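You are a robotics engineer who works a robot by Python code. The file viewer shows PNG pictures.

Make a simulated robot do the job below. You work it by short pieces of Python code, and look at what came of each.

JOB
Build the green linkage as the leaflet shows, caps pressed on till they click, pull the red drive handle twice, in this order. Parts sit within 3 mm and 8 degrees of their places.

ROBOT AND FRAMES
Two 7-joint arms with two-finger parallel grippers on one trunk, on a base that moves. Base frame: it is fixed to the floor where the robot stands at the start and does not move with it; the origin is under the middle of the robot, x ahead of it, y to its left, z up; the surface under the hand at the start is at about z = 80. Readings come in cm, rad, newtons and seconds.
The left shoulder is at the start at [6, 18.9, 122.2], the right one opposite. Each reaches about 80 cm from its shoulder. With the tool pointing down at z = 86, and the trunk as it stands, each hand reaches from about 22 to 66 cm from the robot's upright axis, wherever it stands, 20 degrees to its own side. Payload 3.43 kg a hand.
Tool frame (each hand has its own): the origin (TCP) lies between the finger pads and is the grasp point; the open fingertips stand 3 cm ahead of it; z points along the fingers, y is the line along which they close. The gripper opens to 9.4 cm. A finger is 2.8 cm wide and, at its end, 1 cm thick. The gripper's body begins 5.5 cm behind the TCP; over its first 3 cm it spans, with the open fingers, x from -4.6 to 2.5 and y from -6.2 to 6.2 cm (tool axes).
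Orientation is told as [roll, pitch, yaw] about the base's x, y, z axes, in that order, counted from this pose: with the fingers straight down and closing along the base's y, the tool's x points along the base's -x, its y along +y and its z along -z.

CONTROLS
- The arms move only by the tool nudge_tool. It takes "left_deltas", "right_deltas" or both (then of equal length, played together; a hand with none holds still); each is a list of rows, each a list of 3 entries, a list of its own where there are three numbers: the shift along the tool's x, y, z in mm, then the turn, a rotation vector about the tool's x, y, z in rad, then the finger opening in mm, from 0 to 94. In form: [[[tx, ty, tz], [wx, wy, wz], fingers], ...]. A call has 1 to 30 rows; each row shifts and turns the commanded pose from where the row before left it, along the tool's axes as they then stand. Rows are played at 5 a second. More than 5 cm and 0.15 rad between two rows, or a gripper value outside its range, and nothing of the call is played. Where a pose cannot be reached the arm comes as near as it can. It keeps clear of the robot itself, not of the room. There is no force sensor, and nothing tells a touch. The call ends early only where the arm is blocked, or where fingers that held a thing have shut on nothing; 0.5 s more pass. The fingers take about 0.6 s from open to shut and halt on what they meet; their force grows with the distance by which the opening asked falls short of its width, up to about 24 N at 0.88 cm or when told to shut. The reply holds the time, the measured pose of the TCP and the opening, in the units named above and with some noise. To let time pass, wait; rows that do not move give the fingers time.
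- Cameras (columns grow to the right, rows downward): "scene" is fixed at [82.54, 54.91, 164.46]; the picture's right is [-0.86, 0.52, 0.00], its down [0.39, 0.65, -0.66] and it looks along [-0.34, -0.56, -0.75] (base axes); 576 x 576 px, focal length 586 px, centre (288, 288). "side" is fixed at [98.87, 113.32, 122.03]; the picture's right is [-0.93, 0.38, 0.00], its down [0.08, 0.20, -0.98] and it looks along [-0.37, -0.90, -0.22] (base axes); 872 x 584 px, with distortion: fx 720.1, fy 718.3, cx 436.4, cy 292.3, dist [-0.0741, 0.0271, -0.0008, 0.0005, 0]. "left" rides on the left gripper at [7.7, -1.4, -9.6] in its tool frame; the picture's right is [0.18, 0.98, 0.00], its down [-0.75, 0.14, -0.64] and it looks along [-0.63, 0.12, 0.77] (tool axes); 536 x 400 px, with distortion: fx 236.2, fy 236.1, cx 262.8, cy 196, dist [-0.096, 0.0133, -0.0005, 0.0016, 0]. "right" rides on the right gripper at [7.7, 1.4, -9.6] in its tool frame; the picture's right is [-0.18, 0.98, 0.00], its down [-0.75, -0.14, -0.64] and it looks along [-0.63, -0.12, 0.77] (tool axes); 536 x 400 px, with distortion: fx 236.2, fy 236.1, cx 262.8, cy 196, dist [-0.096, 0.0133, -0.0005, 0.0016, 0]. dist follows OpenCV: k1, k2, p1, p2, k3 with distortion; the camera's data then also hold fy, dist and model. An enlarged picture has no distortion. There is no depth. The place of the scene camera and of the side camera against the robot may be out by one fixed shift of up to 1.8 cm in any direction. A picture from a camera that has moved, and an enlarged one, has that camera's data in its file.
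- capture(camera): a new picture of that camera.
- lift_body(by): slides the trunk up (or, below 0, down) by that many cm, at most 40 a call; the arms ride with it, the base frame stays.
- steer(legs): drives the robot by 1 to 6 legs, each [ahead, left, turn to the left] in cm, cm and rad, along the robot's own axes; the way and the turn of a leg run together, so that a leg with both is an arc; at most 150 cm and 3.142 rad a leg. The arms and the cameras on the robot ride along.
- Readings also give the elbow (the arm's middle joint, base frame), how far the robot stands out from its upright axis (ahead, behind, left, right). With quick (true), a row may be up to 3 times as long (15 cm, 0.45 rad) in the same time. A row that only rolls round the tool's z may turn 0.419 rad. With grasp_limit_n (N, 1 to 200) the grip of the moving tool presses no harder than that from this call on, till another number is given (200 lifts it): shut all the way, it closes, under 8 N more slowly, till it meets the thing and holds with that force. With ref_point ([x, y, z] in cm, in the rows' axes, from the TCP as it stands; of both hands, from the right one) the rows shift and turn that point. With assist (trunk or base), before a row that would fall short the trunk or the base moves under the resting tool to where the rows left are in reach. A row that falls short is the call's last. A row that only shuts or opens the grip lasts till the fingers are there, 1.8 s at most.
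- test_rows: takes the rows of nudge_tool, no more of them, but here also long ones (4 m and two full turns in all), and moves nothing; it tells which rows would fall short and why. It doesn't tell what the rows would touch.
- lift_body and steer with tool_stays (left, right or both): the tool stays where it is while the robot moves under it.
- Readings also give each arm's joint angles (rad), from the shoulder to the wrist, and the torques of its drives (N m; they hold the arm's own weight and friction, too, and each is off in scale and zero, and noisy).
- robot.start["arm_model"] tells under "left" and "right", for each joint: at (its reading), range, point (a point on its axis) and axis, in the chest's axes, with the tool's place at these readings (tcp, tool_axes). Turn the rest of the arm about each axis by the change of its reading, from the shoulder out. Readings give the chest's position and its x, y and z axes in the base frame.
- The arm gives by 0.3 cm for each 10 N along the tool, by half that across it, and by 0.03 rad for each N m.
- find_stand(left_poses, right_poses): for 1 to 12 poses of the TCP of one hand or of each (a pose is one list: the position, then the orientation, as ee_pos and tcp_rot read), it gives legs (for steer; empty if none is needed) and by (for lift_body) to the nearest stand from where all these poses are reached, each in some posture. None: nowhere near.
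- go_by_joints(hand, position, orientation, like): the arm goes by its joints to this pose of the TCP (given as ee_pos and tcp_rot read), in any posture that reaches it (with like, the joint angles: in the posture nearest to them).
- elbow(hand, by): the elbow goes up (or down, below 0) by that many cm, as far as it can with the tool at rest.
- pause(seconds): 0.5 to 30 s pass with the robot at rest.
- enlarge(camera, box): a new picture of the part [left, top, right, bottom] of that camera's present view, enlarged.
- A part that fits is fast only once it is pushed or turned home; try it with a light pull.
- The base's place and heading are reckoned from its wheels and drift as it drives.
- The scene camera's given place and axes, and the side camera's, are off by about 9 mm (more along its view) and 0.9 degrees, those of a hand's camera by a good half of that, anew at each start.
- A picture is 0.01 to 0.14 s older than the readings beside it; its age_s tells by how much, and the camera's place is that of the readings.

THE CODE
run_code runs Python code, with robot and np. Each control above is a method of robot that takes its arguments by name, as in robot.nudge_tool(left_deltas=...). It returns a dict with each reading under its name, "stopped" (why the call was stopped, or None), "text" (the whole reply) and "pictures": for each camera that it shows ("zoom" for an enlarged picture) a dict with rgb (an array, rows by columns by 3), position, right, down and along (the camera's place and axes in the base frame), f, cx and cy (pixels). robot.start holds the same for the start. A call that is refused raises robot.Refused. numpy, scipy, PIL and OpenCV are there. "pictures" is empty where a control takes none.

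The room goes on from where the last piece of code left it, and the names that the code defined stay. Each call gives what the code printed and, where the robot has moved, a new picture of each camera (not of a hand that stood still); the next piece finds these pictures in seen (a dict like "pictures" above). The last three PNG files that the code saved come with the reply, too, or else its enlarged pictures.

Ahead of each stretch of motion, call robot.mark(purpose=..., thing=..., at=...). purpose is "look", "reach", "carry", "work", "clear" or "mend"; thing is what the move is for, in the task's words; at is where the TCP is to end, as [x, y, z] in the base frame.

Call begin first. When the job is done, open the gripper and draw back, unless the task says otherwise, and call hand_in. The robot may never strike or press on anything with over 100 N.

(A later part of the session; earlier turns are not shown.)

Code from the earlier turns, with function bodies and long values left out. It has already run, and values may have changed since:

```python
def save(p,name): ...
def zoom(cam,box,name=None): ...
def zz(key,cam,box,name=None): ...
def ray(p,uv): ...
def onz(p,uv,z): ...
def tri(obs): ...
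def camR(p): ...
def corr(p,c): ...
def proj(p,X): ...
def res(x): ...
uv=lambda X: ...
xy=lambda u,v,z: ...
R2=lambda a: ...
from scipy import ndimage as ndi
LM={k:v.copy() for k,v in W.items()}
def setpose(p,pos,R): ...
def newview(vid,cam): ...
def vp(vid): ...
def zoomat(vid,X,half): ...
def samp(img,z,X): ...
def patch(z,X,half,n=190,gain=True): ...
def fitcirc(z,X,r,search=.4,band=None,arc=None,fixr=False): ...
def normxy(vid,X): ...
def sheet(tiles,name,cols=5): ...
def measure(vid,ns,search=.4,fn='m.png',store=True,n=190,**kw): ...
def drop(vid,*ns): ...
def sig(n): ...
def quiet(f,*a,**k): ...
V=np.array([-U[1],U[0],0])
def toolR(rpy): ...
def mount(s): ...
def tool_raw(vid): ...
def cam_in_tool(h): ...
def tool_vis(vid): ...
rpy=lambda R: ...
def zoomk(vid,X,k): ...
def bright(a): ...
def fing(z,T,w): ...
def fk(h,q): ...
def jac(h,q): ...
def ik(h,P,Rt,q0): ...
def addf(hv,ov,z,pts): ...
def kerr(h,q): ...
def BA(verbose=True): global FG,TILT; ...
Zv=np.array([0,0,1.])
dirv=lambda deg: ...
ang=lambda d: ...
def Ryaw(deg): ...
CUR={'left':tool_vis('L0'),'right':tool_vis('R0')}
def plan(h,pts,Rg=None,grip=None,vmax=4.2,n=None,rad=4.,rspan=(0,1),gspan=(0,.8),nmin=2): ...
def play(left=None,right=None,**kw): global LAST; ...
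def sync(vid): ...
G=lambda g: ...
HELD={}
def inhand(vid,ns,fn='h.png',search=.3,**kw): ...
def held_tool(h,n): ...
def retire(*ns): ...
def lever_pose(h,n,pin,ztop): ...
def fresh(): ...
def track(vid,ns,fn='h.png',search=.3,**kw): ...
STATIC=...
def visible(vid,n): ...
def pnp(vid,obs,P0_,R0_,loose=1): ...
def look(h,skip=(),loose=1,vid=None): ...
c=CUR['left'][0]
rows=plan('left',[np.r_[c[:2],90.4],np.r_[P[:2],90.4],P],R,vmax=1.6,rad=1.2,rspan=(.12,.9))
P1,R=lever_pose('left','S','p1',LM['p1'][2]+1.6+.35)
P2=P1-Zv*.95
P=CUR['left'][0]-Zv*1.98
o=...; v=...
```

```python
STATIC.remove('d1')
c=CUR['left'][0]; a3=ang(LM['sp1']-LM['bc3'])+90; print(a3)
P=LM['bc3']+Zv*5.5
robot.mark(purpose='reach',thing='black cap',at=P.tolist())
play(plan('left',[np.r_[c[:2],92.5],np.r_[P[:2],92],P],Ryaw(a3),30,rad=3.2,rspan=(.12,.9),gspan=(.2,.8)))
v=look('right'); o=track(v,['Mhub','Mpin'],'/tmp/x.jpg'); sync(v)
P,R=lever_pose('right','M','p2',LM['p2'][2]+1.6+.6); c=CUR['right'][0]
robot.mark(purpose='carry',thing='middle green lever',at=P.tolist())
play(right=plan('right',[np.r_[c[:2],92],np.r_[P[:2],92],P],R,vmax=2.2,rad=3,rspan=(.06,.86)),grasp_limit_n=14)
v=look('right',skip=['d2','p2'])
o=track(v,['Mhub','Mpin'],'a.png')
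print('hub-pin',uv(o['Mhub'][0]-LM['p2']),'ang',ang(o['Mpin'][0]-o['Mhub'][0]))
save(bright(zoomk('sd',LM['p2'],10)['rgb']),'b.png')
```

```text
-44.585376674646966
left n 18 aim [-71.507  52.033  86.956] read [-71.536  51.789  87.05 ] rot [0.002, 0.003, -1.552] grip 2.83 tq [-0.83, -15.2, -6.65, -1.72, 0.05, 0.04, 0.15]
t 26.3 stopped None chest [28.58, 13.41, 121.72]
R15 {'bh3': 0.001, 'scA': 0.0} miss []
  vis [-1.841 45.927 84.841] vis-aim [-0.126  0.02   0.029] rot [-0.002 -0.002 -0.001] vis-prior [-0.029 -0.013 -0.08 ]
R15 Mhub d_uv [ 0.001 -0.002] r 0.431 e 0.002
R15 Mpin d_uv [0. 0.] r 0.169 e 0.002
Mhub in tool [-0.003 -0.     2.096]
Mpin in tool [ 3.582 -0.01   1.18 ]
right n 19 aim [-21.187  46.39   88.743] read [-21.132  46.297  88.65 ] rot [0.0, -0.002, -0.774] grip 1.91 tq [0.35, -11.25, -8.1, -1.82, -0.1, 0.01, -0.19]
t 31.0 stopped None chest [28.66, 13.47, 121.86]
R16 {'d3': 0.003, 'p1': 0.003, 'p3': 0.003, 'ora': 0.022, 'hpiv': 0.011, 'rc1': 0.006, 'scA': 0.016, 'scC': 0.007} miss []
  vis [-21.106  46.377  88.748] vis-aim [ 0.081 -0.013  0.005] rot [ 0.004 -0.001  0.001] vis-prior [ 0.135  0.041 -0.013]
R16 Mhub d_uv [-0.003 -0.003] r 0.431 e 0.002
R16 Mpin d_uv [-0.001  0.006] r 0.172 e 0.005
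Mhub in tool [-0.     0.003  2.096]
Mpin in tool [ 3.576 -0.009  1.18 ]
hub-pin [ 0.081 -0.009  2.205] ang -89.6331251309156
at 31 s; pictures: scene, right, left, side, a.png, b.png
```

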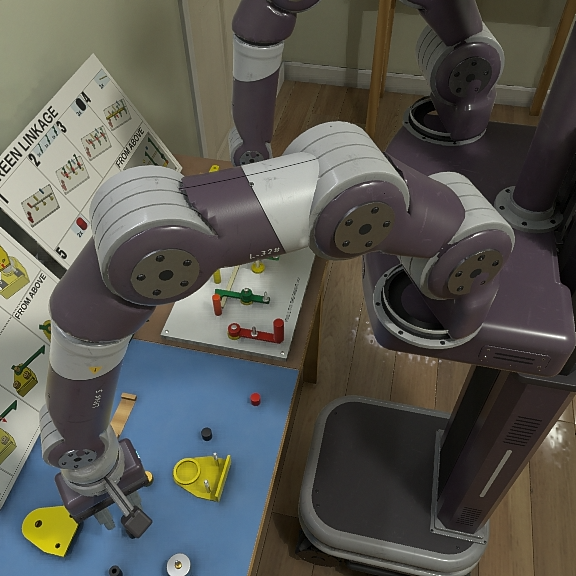

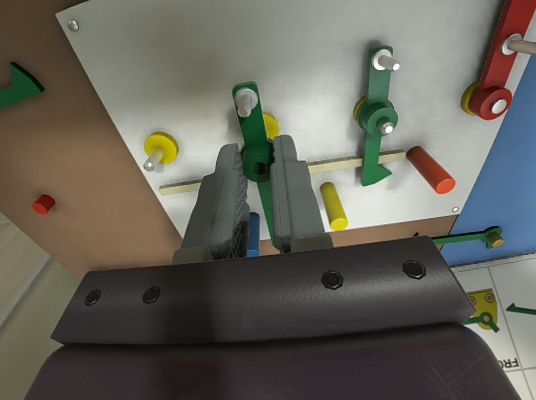

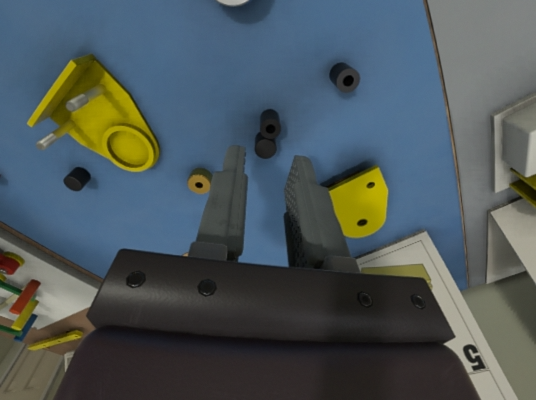

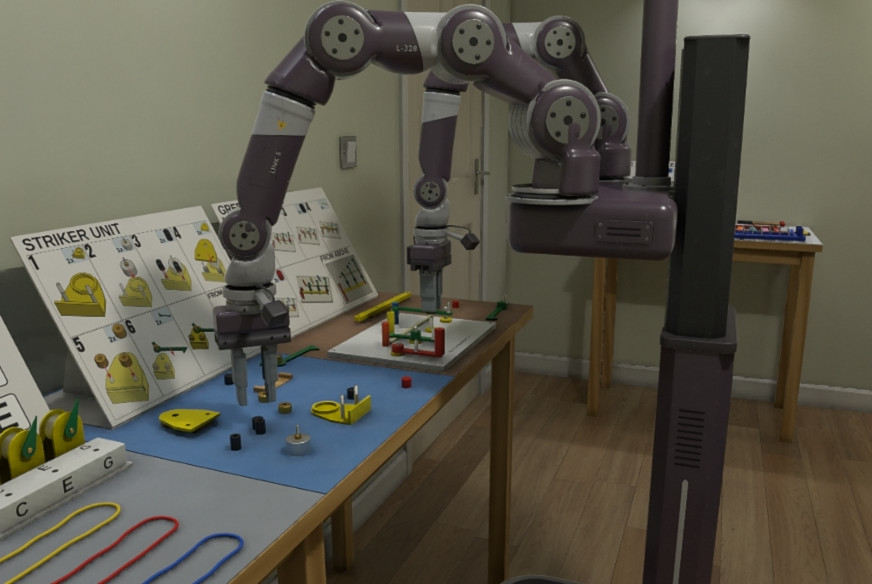

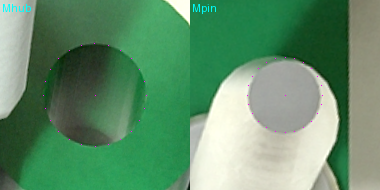

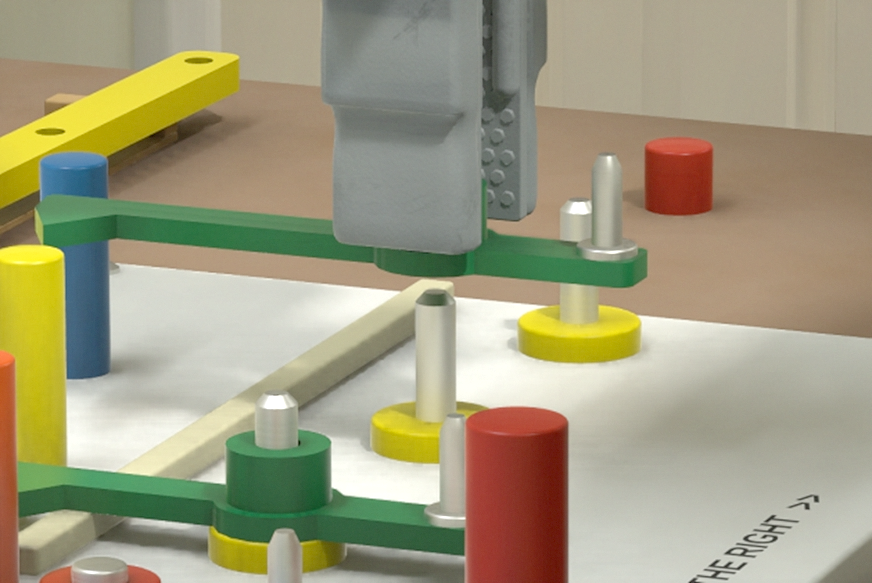

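```python
def seat(h,n,pin,v):
    sync(v); sk=['d'+pin[1],pin]
    P1,R=lever_pose(h,n,pin,LM[pin][2]+1.6+.35); P2=P1-Zv*.95
    play(**{h:plan(h,[P1,P2],R,n=4,rad=.1)})
    v=look(h,skip=sk); o=track(v,[n+'hub',n+'pin'],'/tmp/x.jpg',search=.1); d=uv(o[n+'hub'][0]-LM[pin]); print('hub-pin',d,ang(o[n+'pin'][0]-o[n+'hub'][0]))
    if d[2]>1.2 or np.abs(d[:2]).max()>.1: print('NOT IN'); return False
    P=CUR[h][0]-Zv*1.98
    play(**{h:plan(h,[P],n=4)})
    v=look(h,skip=sk); o=track(v,[n+'hub',n+'pin'],'/tmp/x.jpg',search=.1); d=uv(o[n+'hub'][0]-LM[pin]); print('hub-pin',d)
    if d[2]>-.8: print('NOT DOWN'); return False
    robot.mark(purpose='clear',thing='green lever',at=P.tolist())
    play(**{h:G(30)})
    v=look(h,skip=sk[:1]); LM[n+'pin'][2]=LM['hpin'][2]
    o=measure(v,[n+'pin'],.2,'a.png',store=False); print(uv(o[n+'pin'][0]-LM[pin])); STATIC.remove(sk[0])
    return True
ok=seat('right','M','p2',v)
save(bright(zoomk('sd',LM['p2'],10)['rgb']),'b.png')
```

```text
right n 4 aim [-21.184  46.393  87.543] read [-21.344  46.384  87.39 ] rot [-0.002, 0.0, -0.776] grip 1.91 tq [-0.01, -11.46, -7.85, -2.13, 0.01, -0.03, -0.25]
t 32.2 stopped None chest [28.67, 13.46, 121.86]
R17 {'d3': 0.001, 'p1': 0.009, 'p3': 0.002, 'ora': 0.01, 'hpiv': 0.007, 'rc1': 0.003, 'scA': 0.006} miss []
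  vis [-21.203  46.38   87.533] vis-aim [-0.019 -0.013 -0.01 ] rot [ 0.002 -0.001 -0.   ] vis-prior [-0.019 -0.133  0.047]
R17 Mhub d_uv [-0.001  0.003] r 0.429 e 0.002
R17 Mpin d_uv [0.002 0.005] r 0.171 e 0.003
Mhub in tool [-0.003  0.004  2.096]
Mpin in tool [ 3.571 -0.011  1.18 ]
hub-pin [-0.017 -0.007  0.99 ] -89.67963086389084
right n 4 aim [-21.184  46.393  85.563] read [-21.309  46.306  85.65 ] rot [-0.002, 0.0, -0.776] grip 1.91 tq [-0.02, -11.95, -7.86, -1.97, 0.18, 0.16, -0.29]
t 33.3 stopped None chest [28.67, 13.45, 121.87]
R18 {'d3': 0.006, 'p1': 0.0, 'p3': 0.002, 'scA': 0.005} miss ['rc1']
  vis [-21.207  46.34   85.581] vis-aim [-0.023 -0.052  0.018] rot [ 0.003 -0.002 -0.001] vis-prior [-0.02  -0.046  0.053]
R18 Mhub d_uv [0.003 0.009] r 0.438 e 0.003
R18 Mpin d_uv [-0.001 -0.016] r 0.174 e 0.003
Mhub in tool [-0.012  0.001  2.096]
Mpin in tool [ 3.588 -0.01   1.18 ]
hub-pin [-0.016 -0.034 -0.962]
right n 1 aim [-21.184  46.393  85.563] read [-21.28   46.334  85.68 ] rot [0.008, 0.001, -0.771] grip 3.04 tq [0.31, -11.52, -7.58, -2.0, 0.04, 0.11, -0.25]
t 33.8 stopped None chest [28.66, 13.47, 121.86]
R19 {'d3': 0.007, 'p1': 0.004, 'p2': 0.016, 'p3': 0.005, 'scA': 0.004} miss ['rc1']
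  vis [-21.173  46.361  85.613] vis-aim [ 0.011 -0.032  0.05 ] rot [0.    0.005 0.   ] vis-prior [ 0.093 -0.029 -0.043]
R19 Mpin d_uv [0.01 0.01] r 0.177 e 0.005
[ 0.008 -3.61  -0.108]
at 34 s; pictures: scene, right, side, a.png, b.png
```

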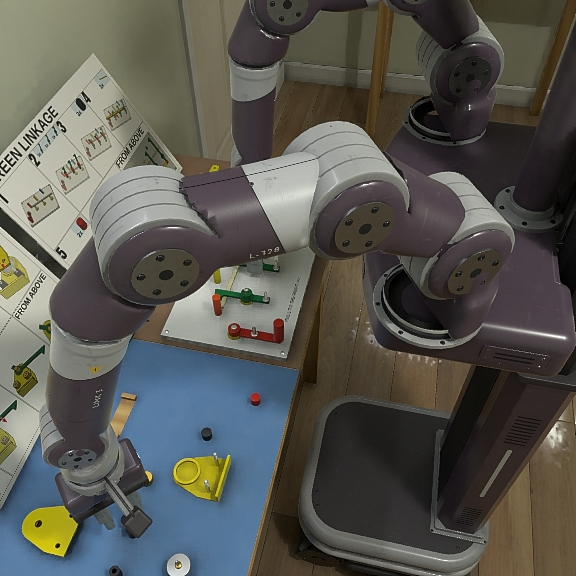

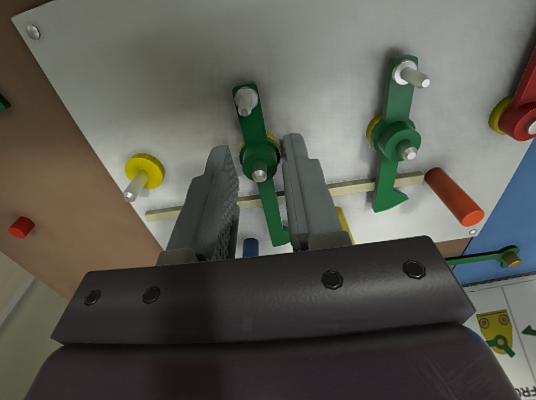

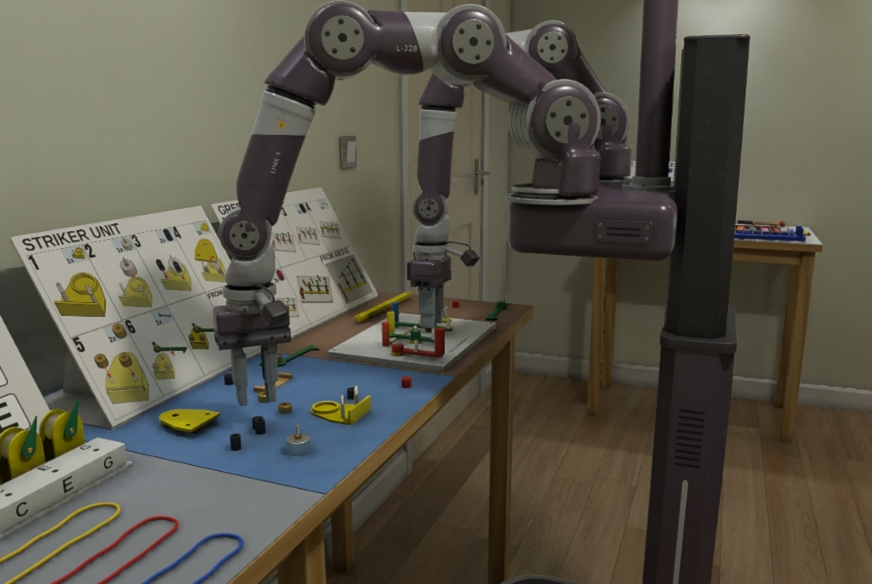

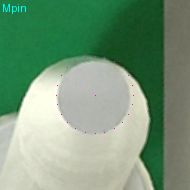

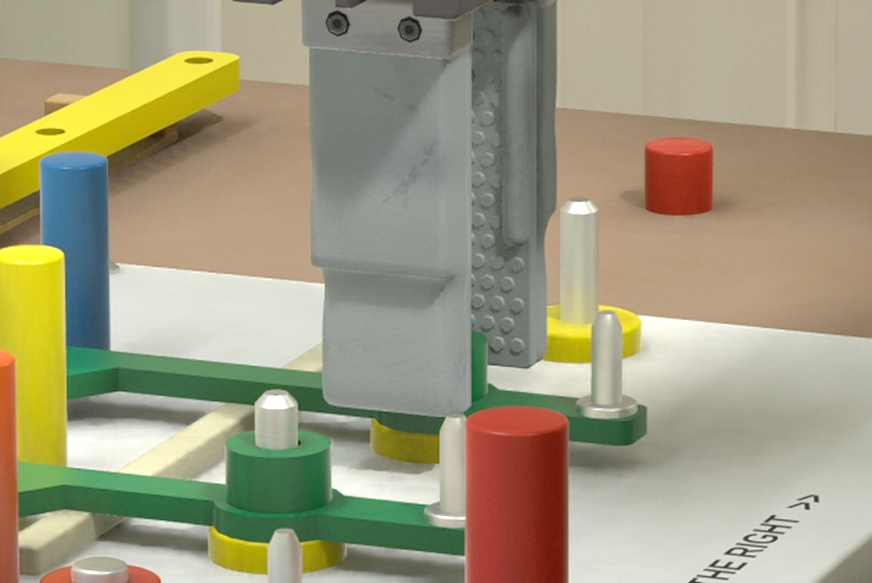

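```python
BA(False); sync('R19')
aL=ang(LM['Lpin']-LM['Lhub'])+90; c=CUR['right'][0]; P=LM['Lhub']+Zv*4.2
rows=plan('right',[np.r_[c[:2],90.5],np.r_[P[:2],89.5],P],Ryaw(aL),32,rad=2.5,rspan=(.08,.92),gspan=(.2,.8))
t=robot.test_rows(right_deltas=rows)['text']; print(t)
if t.startswith('every row'):
    robot.mark(purpose='reach',thing='long green lever',at=(LM['Lhub']+Zv*2.05).tolist())
    play(right=rows)
    v=look('right'); sync(v)
    play(right=plan('right',[LM['Lhub']+Zv*2.03],Ryaw(aL),n=4)+G(0),grasp_limit_n=14)
    v=look('right',skip=['Lhub','Lpin']); o=inhand(v,['Lhub','Lpin'],'a.png')
```

```text
BA rms cm 0.008 bad []
cam in tool [ 7.258  1.524 -9.09 ] [ 8.108 -1.782 -9.426] rot [-0.004  0.001 -0.001 -0.002  0.005  0.006] sd [0.042 0.044 0.055 0.042 0.036 0.053] tilt [-0.    -0.001] FG [1.386 4.803 3.   ]
every row is in reach
right n 18 aim [ 5.89  40.004 85.845] read [ 5.903 39.876 85.76 ] rot [0.002, 0.001, 0.823] grip 3.04 tq [0.83, -10.15, -7.46, -1.51, 0.0, -0.01, -0.27]
t 37.9 stopped None chest [28.61, 13.47, 121.52]
R20 {'rc1': 0.014, 'Lhub': 0.008, 'bh2': 0.005} miss ['Lpin']
  vis [ 5.994 39.964 85.867] vis-aim [ 0.104 -0.04   0.022] rot [-0.003 -0.004 -0.001] vis-prior [ 0.011  0.092 -0.019]
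right n 5 aim [ 5.89  40.004 83.675] read [ 5.728 40.041 83.59 ] rot [-0.001, 0.0, 0.823] grip 1.92 tq [0.25, -10.2, -6.95, -1.41, 0.04, 0.11, -0.23]
t 40.9 stopped None chest [28.61, 13.48, 121.52]
R21 {'rc1': 0.0, 'bh2': 0.002} miss []
  vis [ 5.697 40.065 83.631] vis-aim [-0.192  0.061 -0.044] rot [ 0.002 -0.002 -0.002] vis-prior [ 0.157  0.113 -0.001]
R21 Lhub d_uv [-0.127  0.061] r 0.428 e 0.000
R21 Lpin d_uv [-0.167  0.048] r 0.170 e 0.004
Lhub in tool [0.06  0.005 1.986]
Lpin in tool [3.632 0.008 1.111]
at 41 s; pictures: scene, right, side, a.png
```

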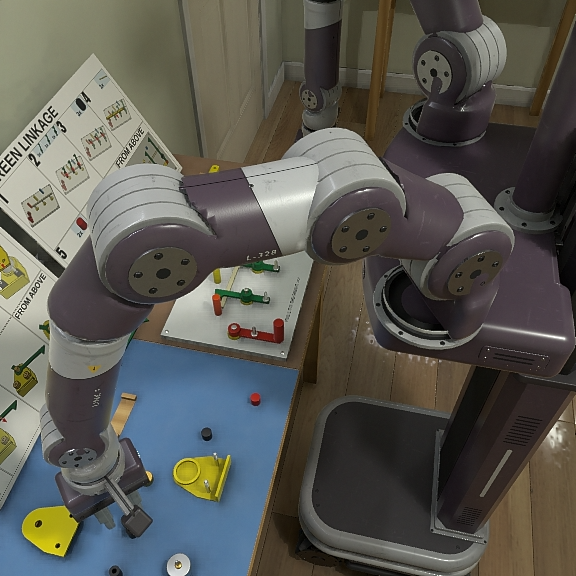

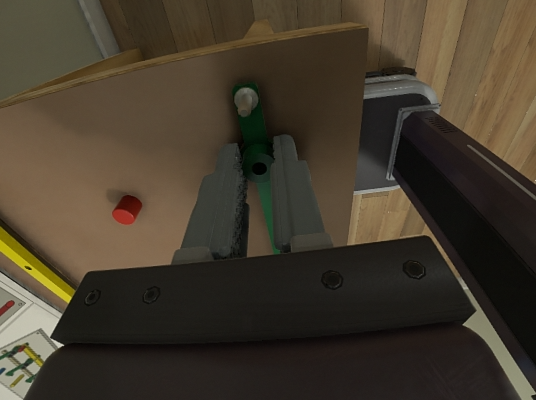

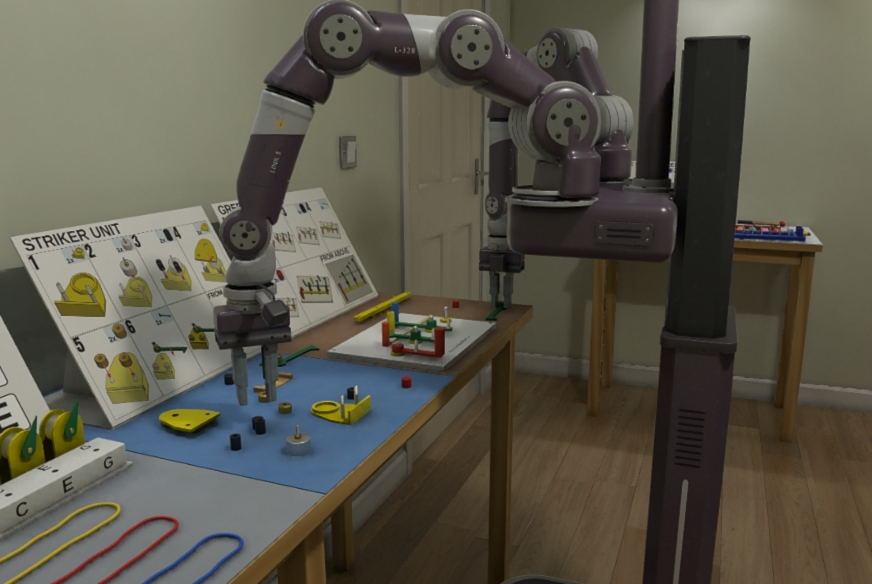

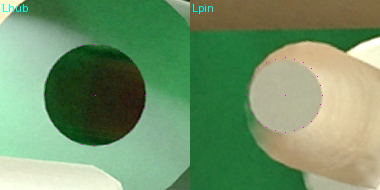

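```python
for n in HELD['right']: HELD['right'][n]=HELD['right'][n]*1.006
retire('Lhub','Lpin'); STATIC.remove('Lhub'); STATIC.remove('Lpin'); sync(v)
P,R=lever_pose('right','L','p3',LM['p3'][2]+1.6+.6); c=CUR['right'][0]
robot.mark(purpose='carry',thing='long green lever',at=P.tolist())
play(right=plan('right',[np.r_[c[:2],92],np.r_[P[:2],92],P],R,vmax=2.2,rad=3,rspan=(.08,.86)))
v=look('right',skip=['d3','p3'])
o=track(v,['Lhub','Lpin'],'a.png')
print('hub-pin',uv(o['Lhub'][0]-LM['p3']),'ang',ang(o['Lpin'][0]-o['Lhub'][0]))
save(bright(zoomk('sd',LM['p3']+V*2,8)['rgb']),'b.png')
```

```text
right n 20 aim [-13.227  46.37   88.685] read [-13.409  46.374  88.79 ] rot [0.001, -0.002, -0.762] grip 1.92 tq [0.5, -11.69, -7.47, -1.52, -0.05, -0.06, -0.2]
t 45.2 stopped None chest [28.59, 13.44, 122.08]
R22 {'p1': 0.001, 'p2': 0.007, 'yel': 0.008, 'rc1': 0.003, 'scB': 0.007} miss []
  vis [-13.286  46.299  88.779] vis-aim [-0.059 -0.071  0.094] rot [0.002 0.001 0.006] vis-prior [ 0.007 -0.105 -0.029]
R22 Lhub d_uv [-0.003  0.004] r 0.433 e 0.002
R22 Lpin d_uv [0.009 0.004] r 0.181 e 0.004
Lhub in tool [ 0.012 -0.001  2.053]
Lpin in tool [ 3.607 -0.01   1.172]
hub-pin [-0.064 -0.063  2.294] ang -89.28691147923384
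at 45 s; pictures: scene, right, side, a.png, b.png
```

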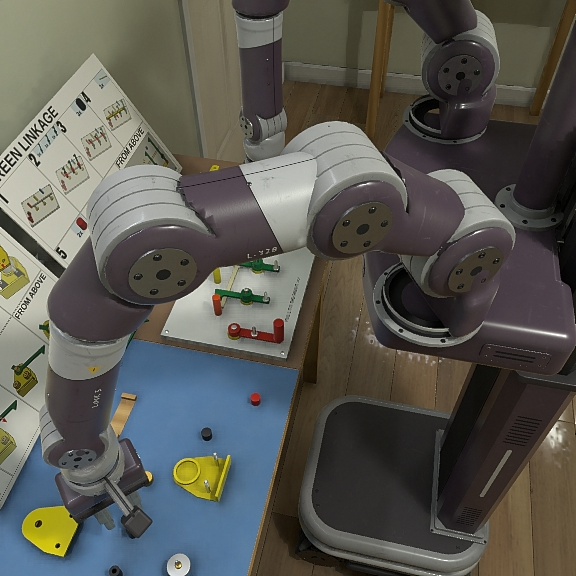

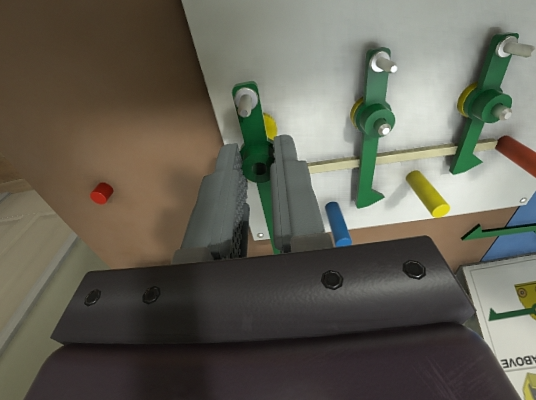

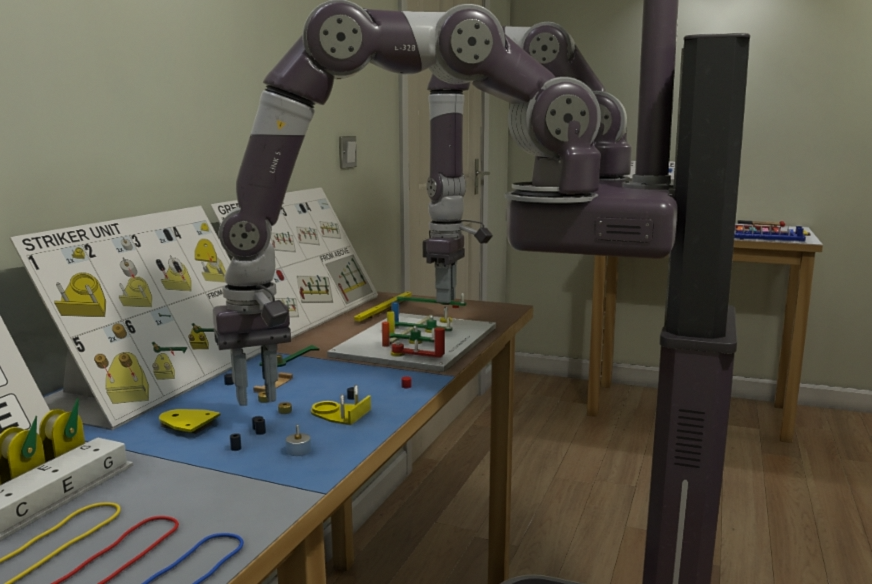

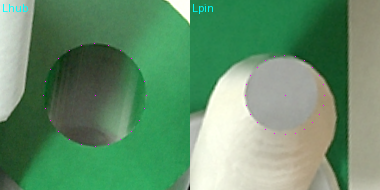

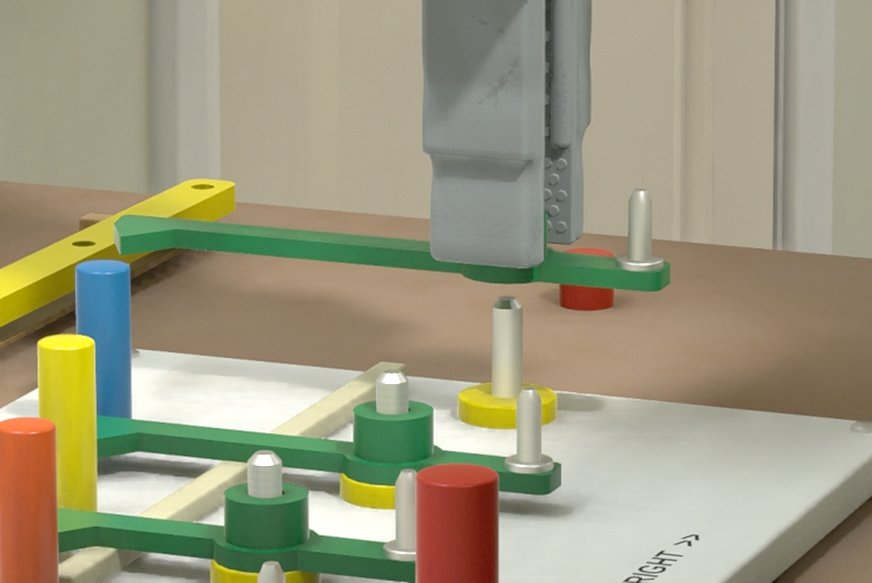

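```python
ok=seat('right','L','p3',v)
save(bright(zoomk('sd',LM['p3']+V*2,8)['rgb']),'b.png')
print([uv(LM['bh%d'%i]) for i in range(4)])
save(bright(zoomk('sd',(LM['bh1']+LM['bh2'])/2,9)['rgb']),'c.png')
```

```text
right n 4 aim [-13.224  46.366  87.485] read [-13.154  46.399  87.41 ] rot [0.0, 0.0, -0.772] grip 1.92 tq [0.81, -11.85, -7.61, -1.68, -0.1, 0.01, -0.23]
t 46.5 stopped None chest [28.59, 13.44, 122.08]
R23 {'p2': 0.001, 'rc1': 0.0} miss []
  vis [-13.201  46.392  87.444] vis-aim [ 0.023  0.027 -0.041] rot [ 0.001 -0.     0.   ] vis-prior [ 0.065  0.007 -0.035]
R23 Lhub d_uv [0.005 0.003] r 0.433 e 0.002
R23 Lpin d_uv [ 0.003 -0.01 ] r 0.181 e 0.004
Lhub in tool [ 0.009 -0.006  2.053]
Lpin in tool [ 3.616 -0.014  1.172]
hub-pin [0.028 0.031 0.959] -89.83946590834707
right n 4 aim [-13.224  46.366  85.505] read [-13.288  46.507  85.34 ] rot [0.0, 0.0, -0.772] grip 1.92 tq [0.36, -11.55, -7.04, -1.45, -0.03, 0.06, -0.18]
t 47.6 stopped None chest [28.58, 13.45, 122.08]
R24 {'p2': 0.002, 'rc1': 0.001} miss []
  vis [-13.242  46.4    85.491] vis-aim [-0.018  0.034 -0.014] rot [ 0.002 -0.     0.   ] vis-prior [ 0.105  0.135 -0.01 ]
R24 Lhub d_uv [-0.001  0.005] r 0.439 e 0.003
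R24 Lpin d_uv [0.001 0.005] r 0.180 e 0.004
Lhub in tool [ 0.004 -0.004  2.053]
Lpin in tool [ 3.611 -0.014  1.172]
hub-pin [-0.014  0.046 -0.994]
right n 1 aim [-13.224  46.366  85.505] read [-13.245  46.534  85.37 ] rot [-0.004, 0.003, -0.781] grip 3.0 tq [0.33, -11.45, -7.36, -1.63, -0.05, 0.08, -0.23]
t 48.1 stopped None chest [28.59, 13.43, 122.08]
R25 {'p2': 0.002, 'rc1': 0.001} miss ['p3']
  vis [-13.199  46.43   85.53 ] vis-aim [0.025 0.064 0.024] rot [ 0.002 -0.001 -0.009] vis-prior [0.024 0.156 0.042]
R25 Lpin d_uv [-0.006  0.013] r 0.179 e 0.005
[-0.008 -3.554 -0.112]
[array([-17.592,  64.471,  81.733]), array([-9.575, 64.243, 81.736]), array([-1.572, 64.011, 81.744]), array([ 6.418, 63.764, 81.748])]
at 48 s; pictures: scene, right, side, a.png, b.png, c.png
```

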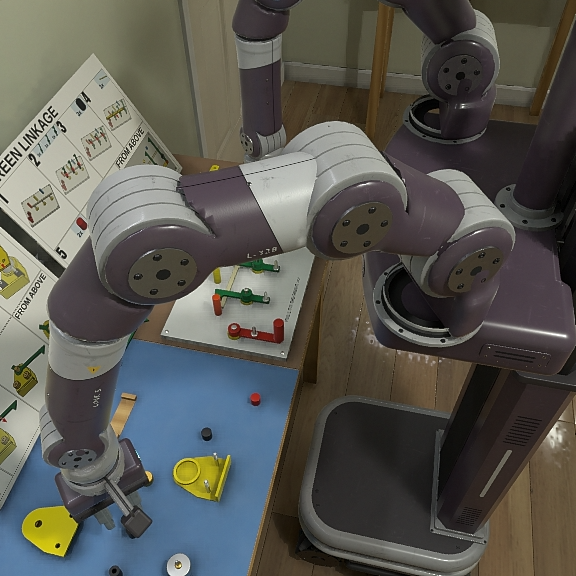

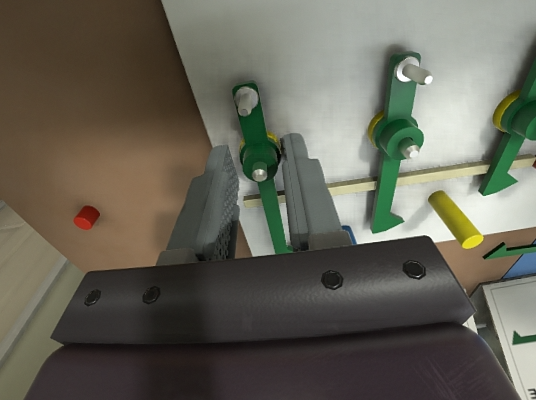

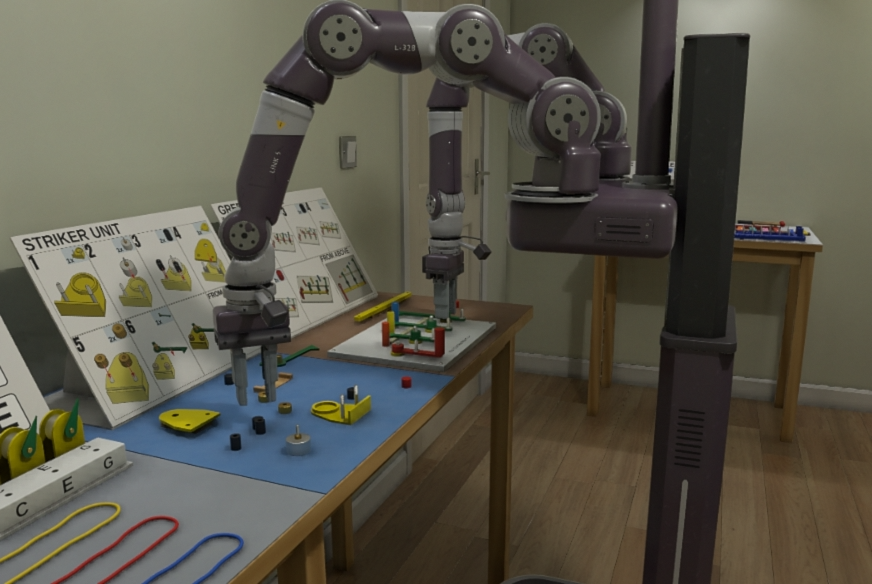

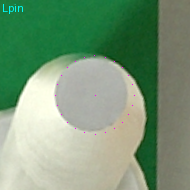

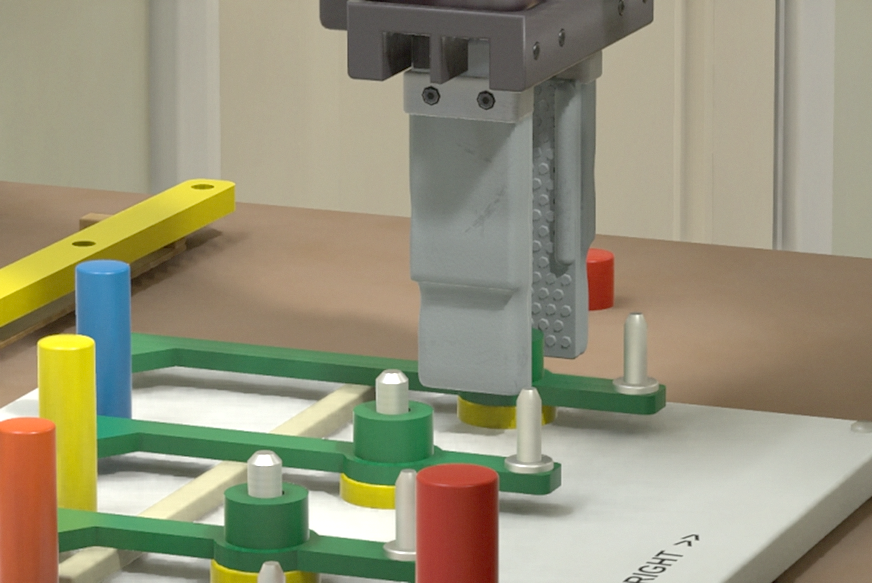

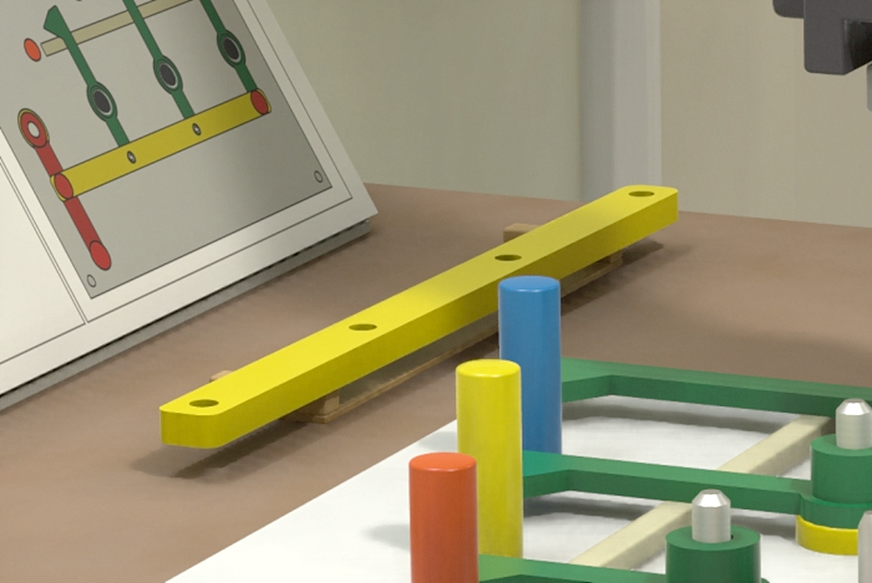

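```python
c=CUR['right'][0]; P=xy(5,55,92)
robot.mark(purpose='clear',thing='long green lever',at=P.tolist())
play(right=plan('right',[np.r_[c[:2],91.5],P],Ryaw(70),30,rad=2.5,rspan=(.12,1)))
v=look('left'); sync(v)
g=LM['bc3']+Zv*1.88
robot.mark(purpose='reach',thing='black cap',at=g.tolist())
play(plan('left',[g+Zv*2,g],Ryaw(a3),n=5,rad=.5)+G(0),grasp_limit_n=200)
v=look('left',skip=['bc3']); o=inhand(v,['bc3'],'a.png',search=.25)
save(bright(zoomk(v,LM['bc3'],4)['rgb']),'b.png')
```

```text
right n 13 aim [ 5. 55. 92.] read [ 5.129 54.941 91.95 ] rot [0.007, -0.002, 0.442] grip 3.0 tq [0.37, -15.09, -8.94, -2.74, -0.11, -0.06, -0.19]
t 51.4 stopped None chest [28.57, 13.3, 122.04]
L26 {'bc1': 0.0, 'bc3': 0.003, 'sp1': 0.004, 'sp2': 0.003} miss []
  vis [-71.437  52.077  87.137] vis-aim [0.07  0.044 0.181] rot [-0.001  0.004 -0.001] vis-prior [ 0.045  0.024 -0.051]
left n 6 aim [-71.533  52.093  83.329] read [-71.634  51.861  83.28 ] rot [0.001, 0.003, -1.552] grip 1.5 tq [-0.39, -15.17, -6.69, -1.72, 0.04, 0.09, 0.11]
t 53.2 stopped None chest [28.58, 13.3, 122.04]
L27 {'bc1': 0.004, 'sp1': 0.002, 'sp2': 0.003, 'nut2': 0.005} miss []
  vis [-71.592  52.084  83.31 ] vis-aim [-0.059 -0.01  -0.019] rot [-0.001  0.002 -0.002] vis-prior [ 0.06  -0.007  0.014]
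L27 bc3 d_uv [-0.03   0.065] r 0.768 e 0.006
bc3 in tool [-0.078  0.031  1.86 ]
at 53 s; pictures: scene, right, left, side, a.png, b.png
```

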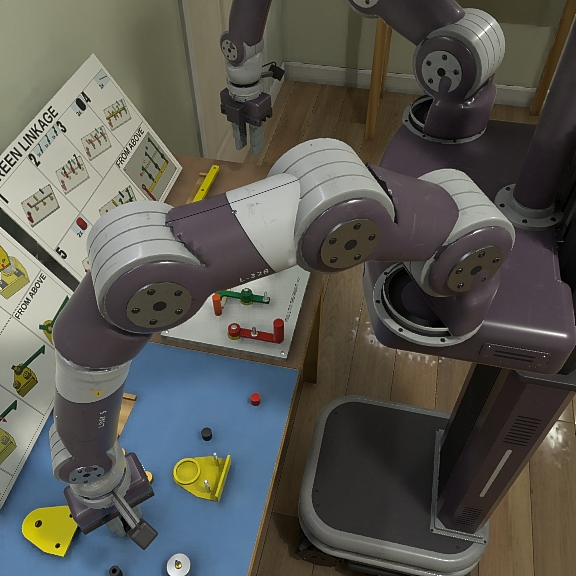

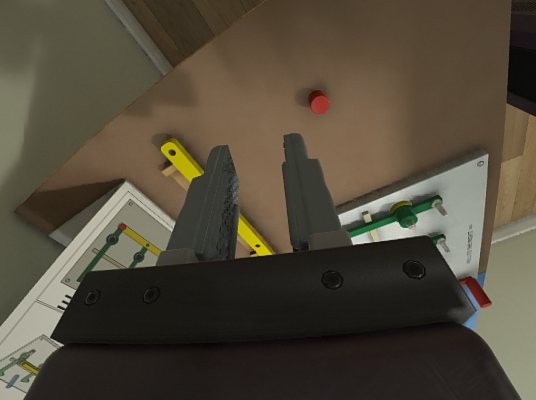

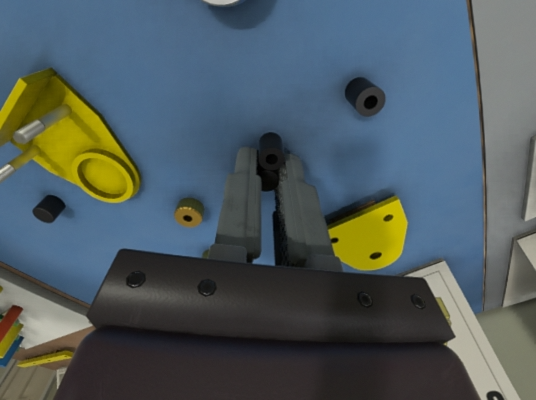

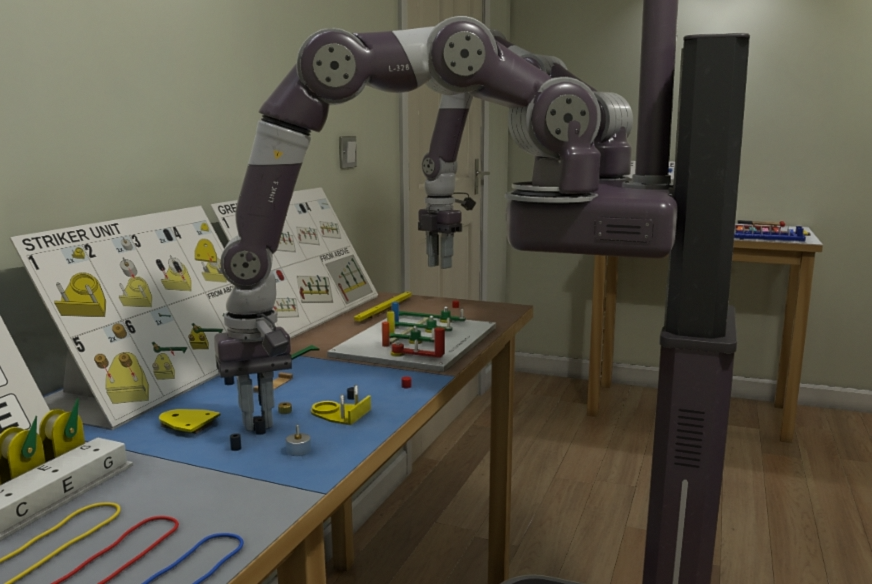

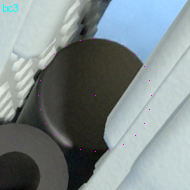

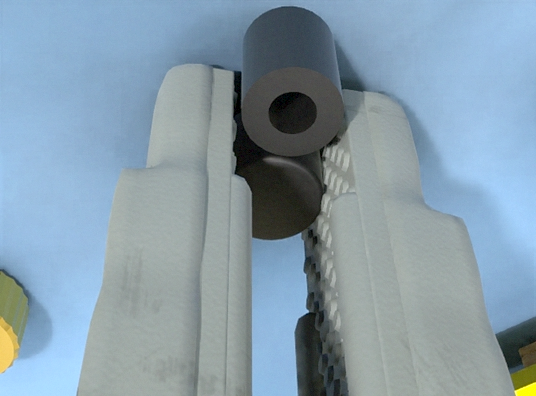

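```python
CAPT={}
def grabbed_cap(h,v,n,y0):
    T=tool_vis(v); t=(LM[n]-T[0])@T[1]; print('cap in tool before closing',t); t[1]=y0; CAPT[h]=t
    retire(n); STATIC.remove(n); sync(v)
def cap_edge(v,h):
    # far rim of the held cap, along tool x
    T=tool_vis(v); X=T[0]+T[1]@CAPT[h]; z=zoomat(v,X,1.3); a=ang(-T[1][:,0]); s=1 if h=='left' else -1
    img=ndi.gaussian_filter(np.log(z['rgb'].astype(float)+12),(1.2,1.2,0)); t=np.linspace(.45,1.3,171); out=[]
    for yy in (0,.1*s,.2*s,.3*s):
        pr=samp(img,z,X+T[1][:,1]*yy-t[:,None]*T[1][:,0]); g=np.linalg.norm(np.gradient(pr,axis=0),axis=1); out.append(t[g.argmax()]-np.sqrt(.79**2-yy**2))
    print('far rim beyond model by',np.array(out)); return z
def cap_pose(h,pin,gap,R):
    return np.r_[LM[pin][:2],LM[pin][2]+gap]-R@(CAPT[h]+[0,0,1.45])
def cap_state(h,pin,skip=()):
    v=look(h,skip=[pin]+list(skip)); T=tool_vis(v); d=uv(T[0]+T[1]@(CAPT[h]+[0,0,1.45])-LM[pin]); print('cap bottom - pin top',d); cap_edge(v,h)
    return v,d
def shots(v,X,k=12):
    save(bright(zoomk(v,X,3)['rgb']),'a.png'); save(bright(zoomk('sd',X,k)['rgb']),'b.png')
grabbed_cap('left',v,'bc3',0.0); cap_edge(v,'left')
R=Ryaw(a3); P=cap_pose('left','p3',.5,R); c=CUR['left'][0]
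rows=plan('left',[np.r_[c[:2],91.5],np.r_[P[:2],91.5],P],R,vmax=3.4,rad=3.5)
t=robot.test_rows(left_deltas=rows)['text']; print(len(rows),t)
if t.startswith('every row'):
    robot.mark(purpose='carry',thing='black cap',at=P.tolist())
    play(rows)
    v,d=cap_state('left','p3'); shots(v,LM['p3'])
```

```text
cap in tool before closing [-0.053 -0.036  1.86 ]
far rim beyond model by [0.005 0.006 0.021 0.009]
28 every row is in reach
left n 28 aim [-13.26   46.316  88.243] read [-13.317  46.38   88.2  ] rot [0.0, 0.001, -1.552] grip 1.5 tq [-0.48, -15.73, -7.5, -2.58, -0.03, 0.2, 0.16]
t 59.8 stopped None chest [28.39, 13.13, 122.05]
L28 {'p2': 0.01, 'blue': 0.006, 'yel': 0.006, 'bh0': 0.003, 'scA': 0.01} miss []
  vis [-13.217  46.352  88.27 ] vis-aim [0.043 0.036 0.027] rot [ 0.002 -0.002 -0.002] vis-prior [-0.035  0.082 -0.015]
cap bottom - pin top [0.049 0.043 0.527]
far rim beyond model by [0.015 0.021 0.021 0.024]
at 60 s; pictures: scene, left, side, a.png, b.png
```

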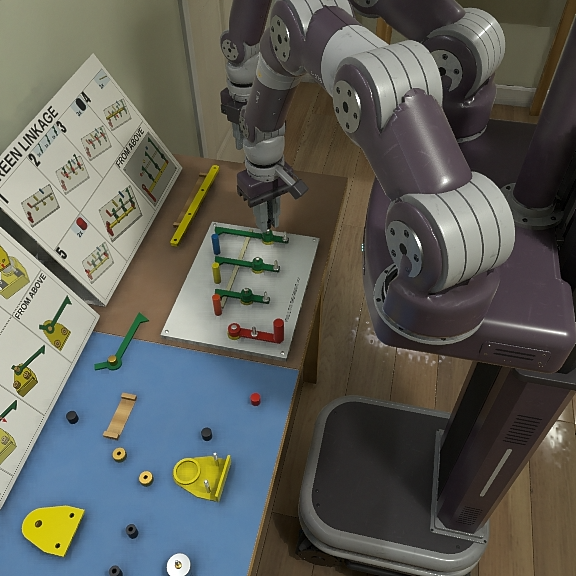

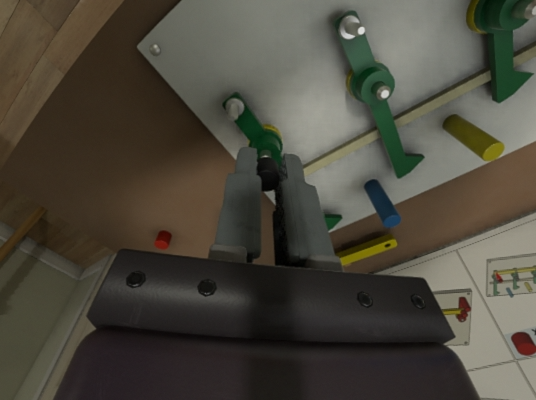

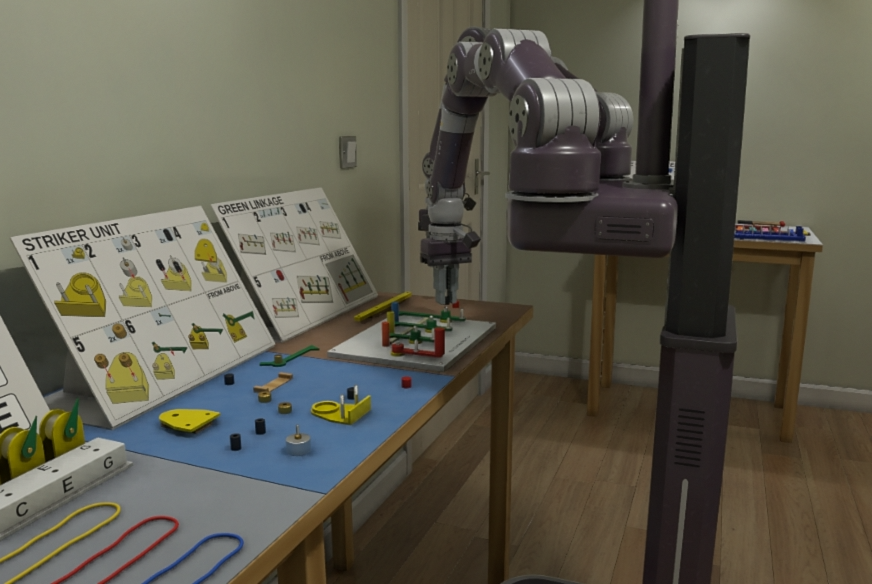

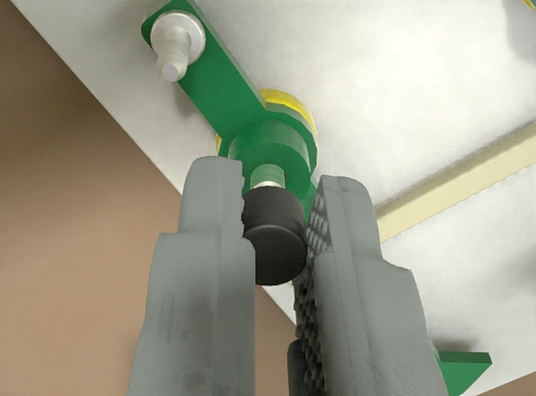

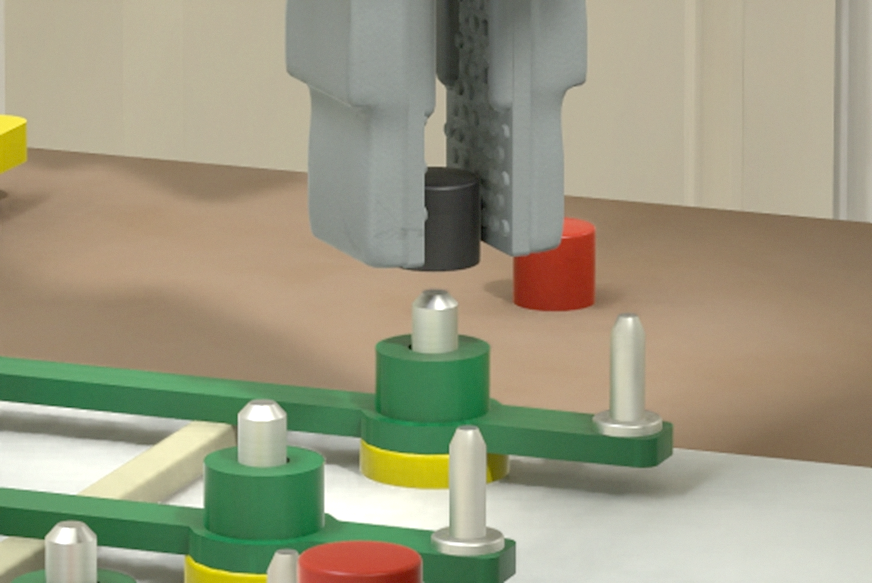

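```python
sync(v); CAPT['left'][0]-=.015
P1=cap_pose('left','p3',.25,R); P2=cap_pose('left','p3',-.9,R)
robot.mark(purpose='work',thing='black cap',at=P2.tolist())
play(plan('left',[P1,P2],R,n=6,rad=.1))
v,d=cap_state('left','p3'); shots(v,LM['p3'])
```

```text
left n 6 aim [-13.271  46.305  86.843] read [-13.233  46.379  86.93 ] rot [0.001, 0.002, -1.552] grip 1.5 tq [-0.96, -13.63, -6.63, -2.55, 0.04, -0.17, 0.14]
t 61.2 stopped None chest [28.38, 13.17, 122.06]
L29 {'p2': 0.006, 'blue': 0.008, 'yel': 0.003, 'bh0': 0.005, 'scA': 0.012} miss []
  vis [-13.213  46.302  86.927] vis-aim [ 0.058 -0.003  0.084] rot [ 0.001 -0.001 -0.002] vis-prior [-0.08  -0.106  0.02 ]
cap bottom - pin top [ 0.062  0.001 -0.816]
far rim beyond model by [0.005 0.001 0.011 0.014]
at 61 s; pictures: scene, left, side, a.png, b.png
```

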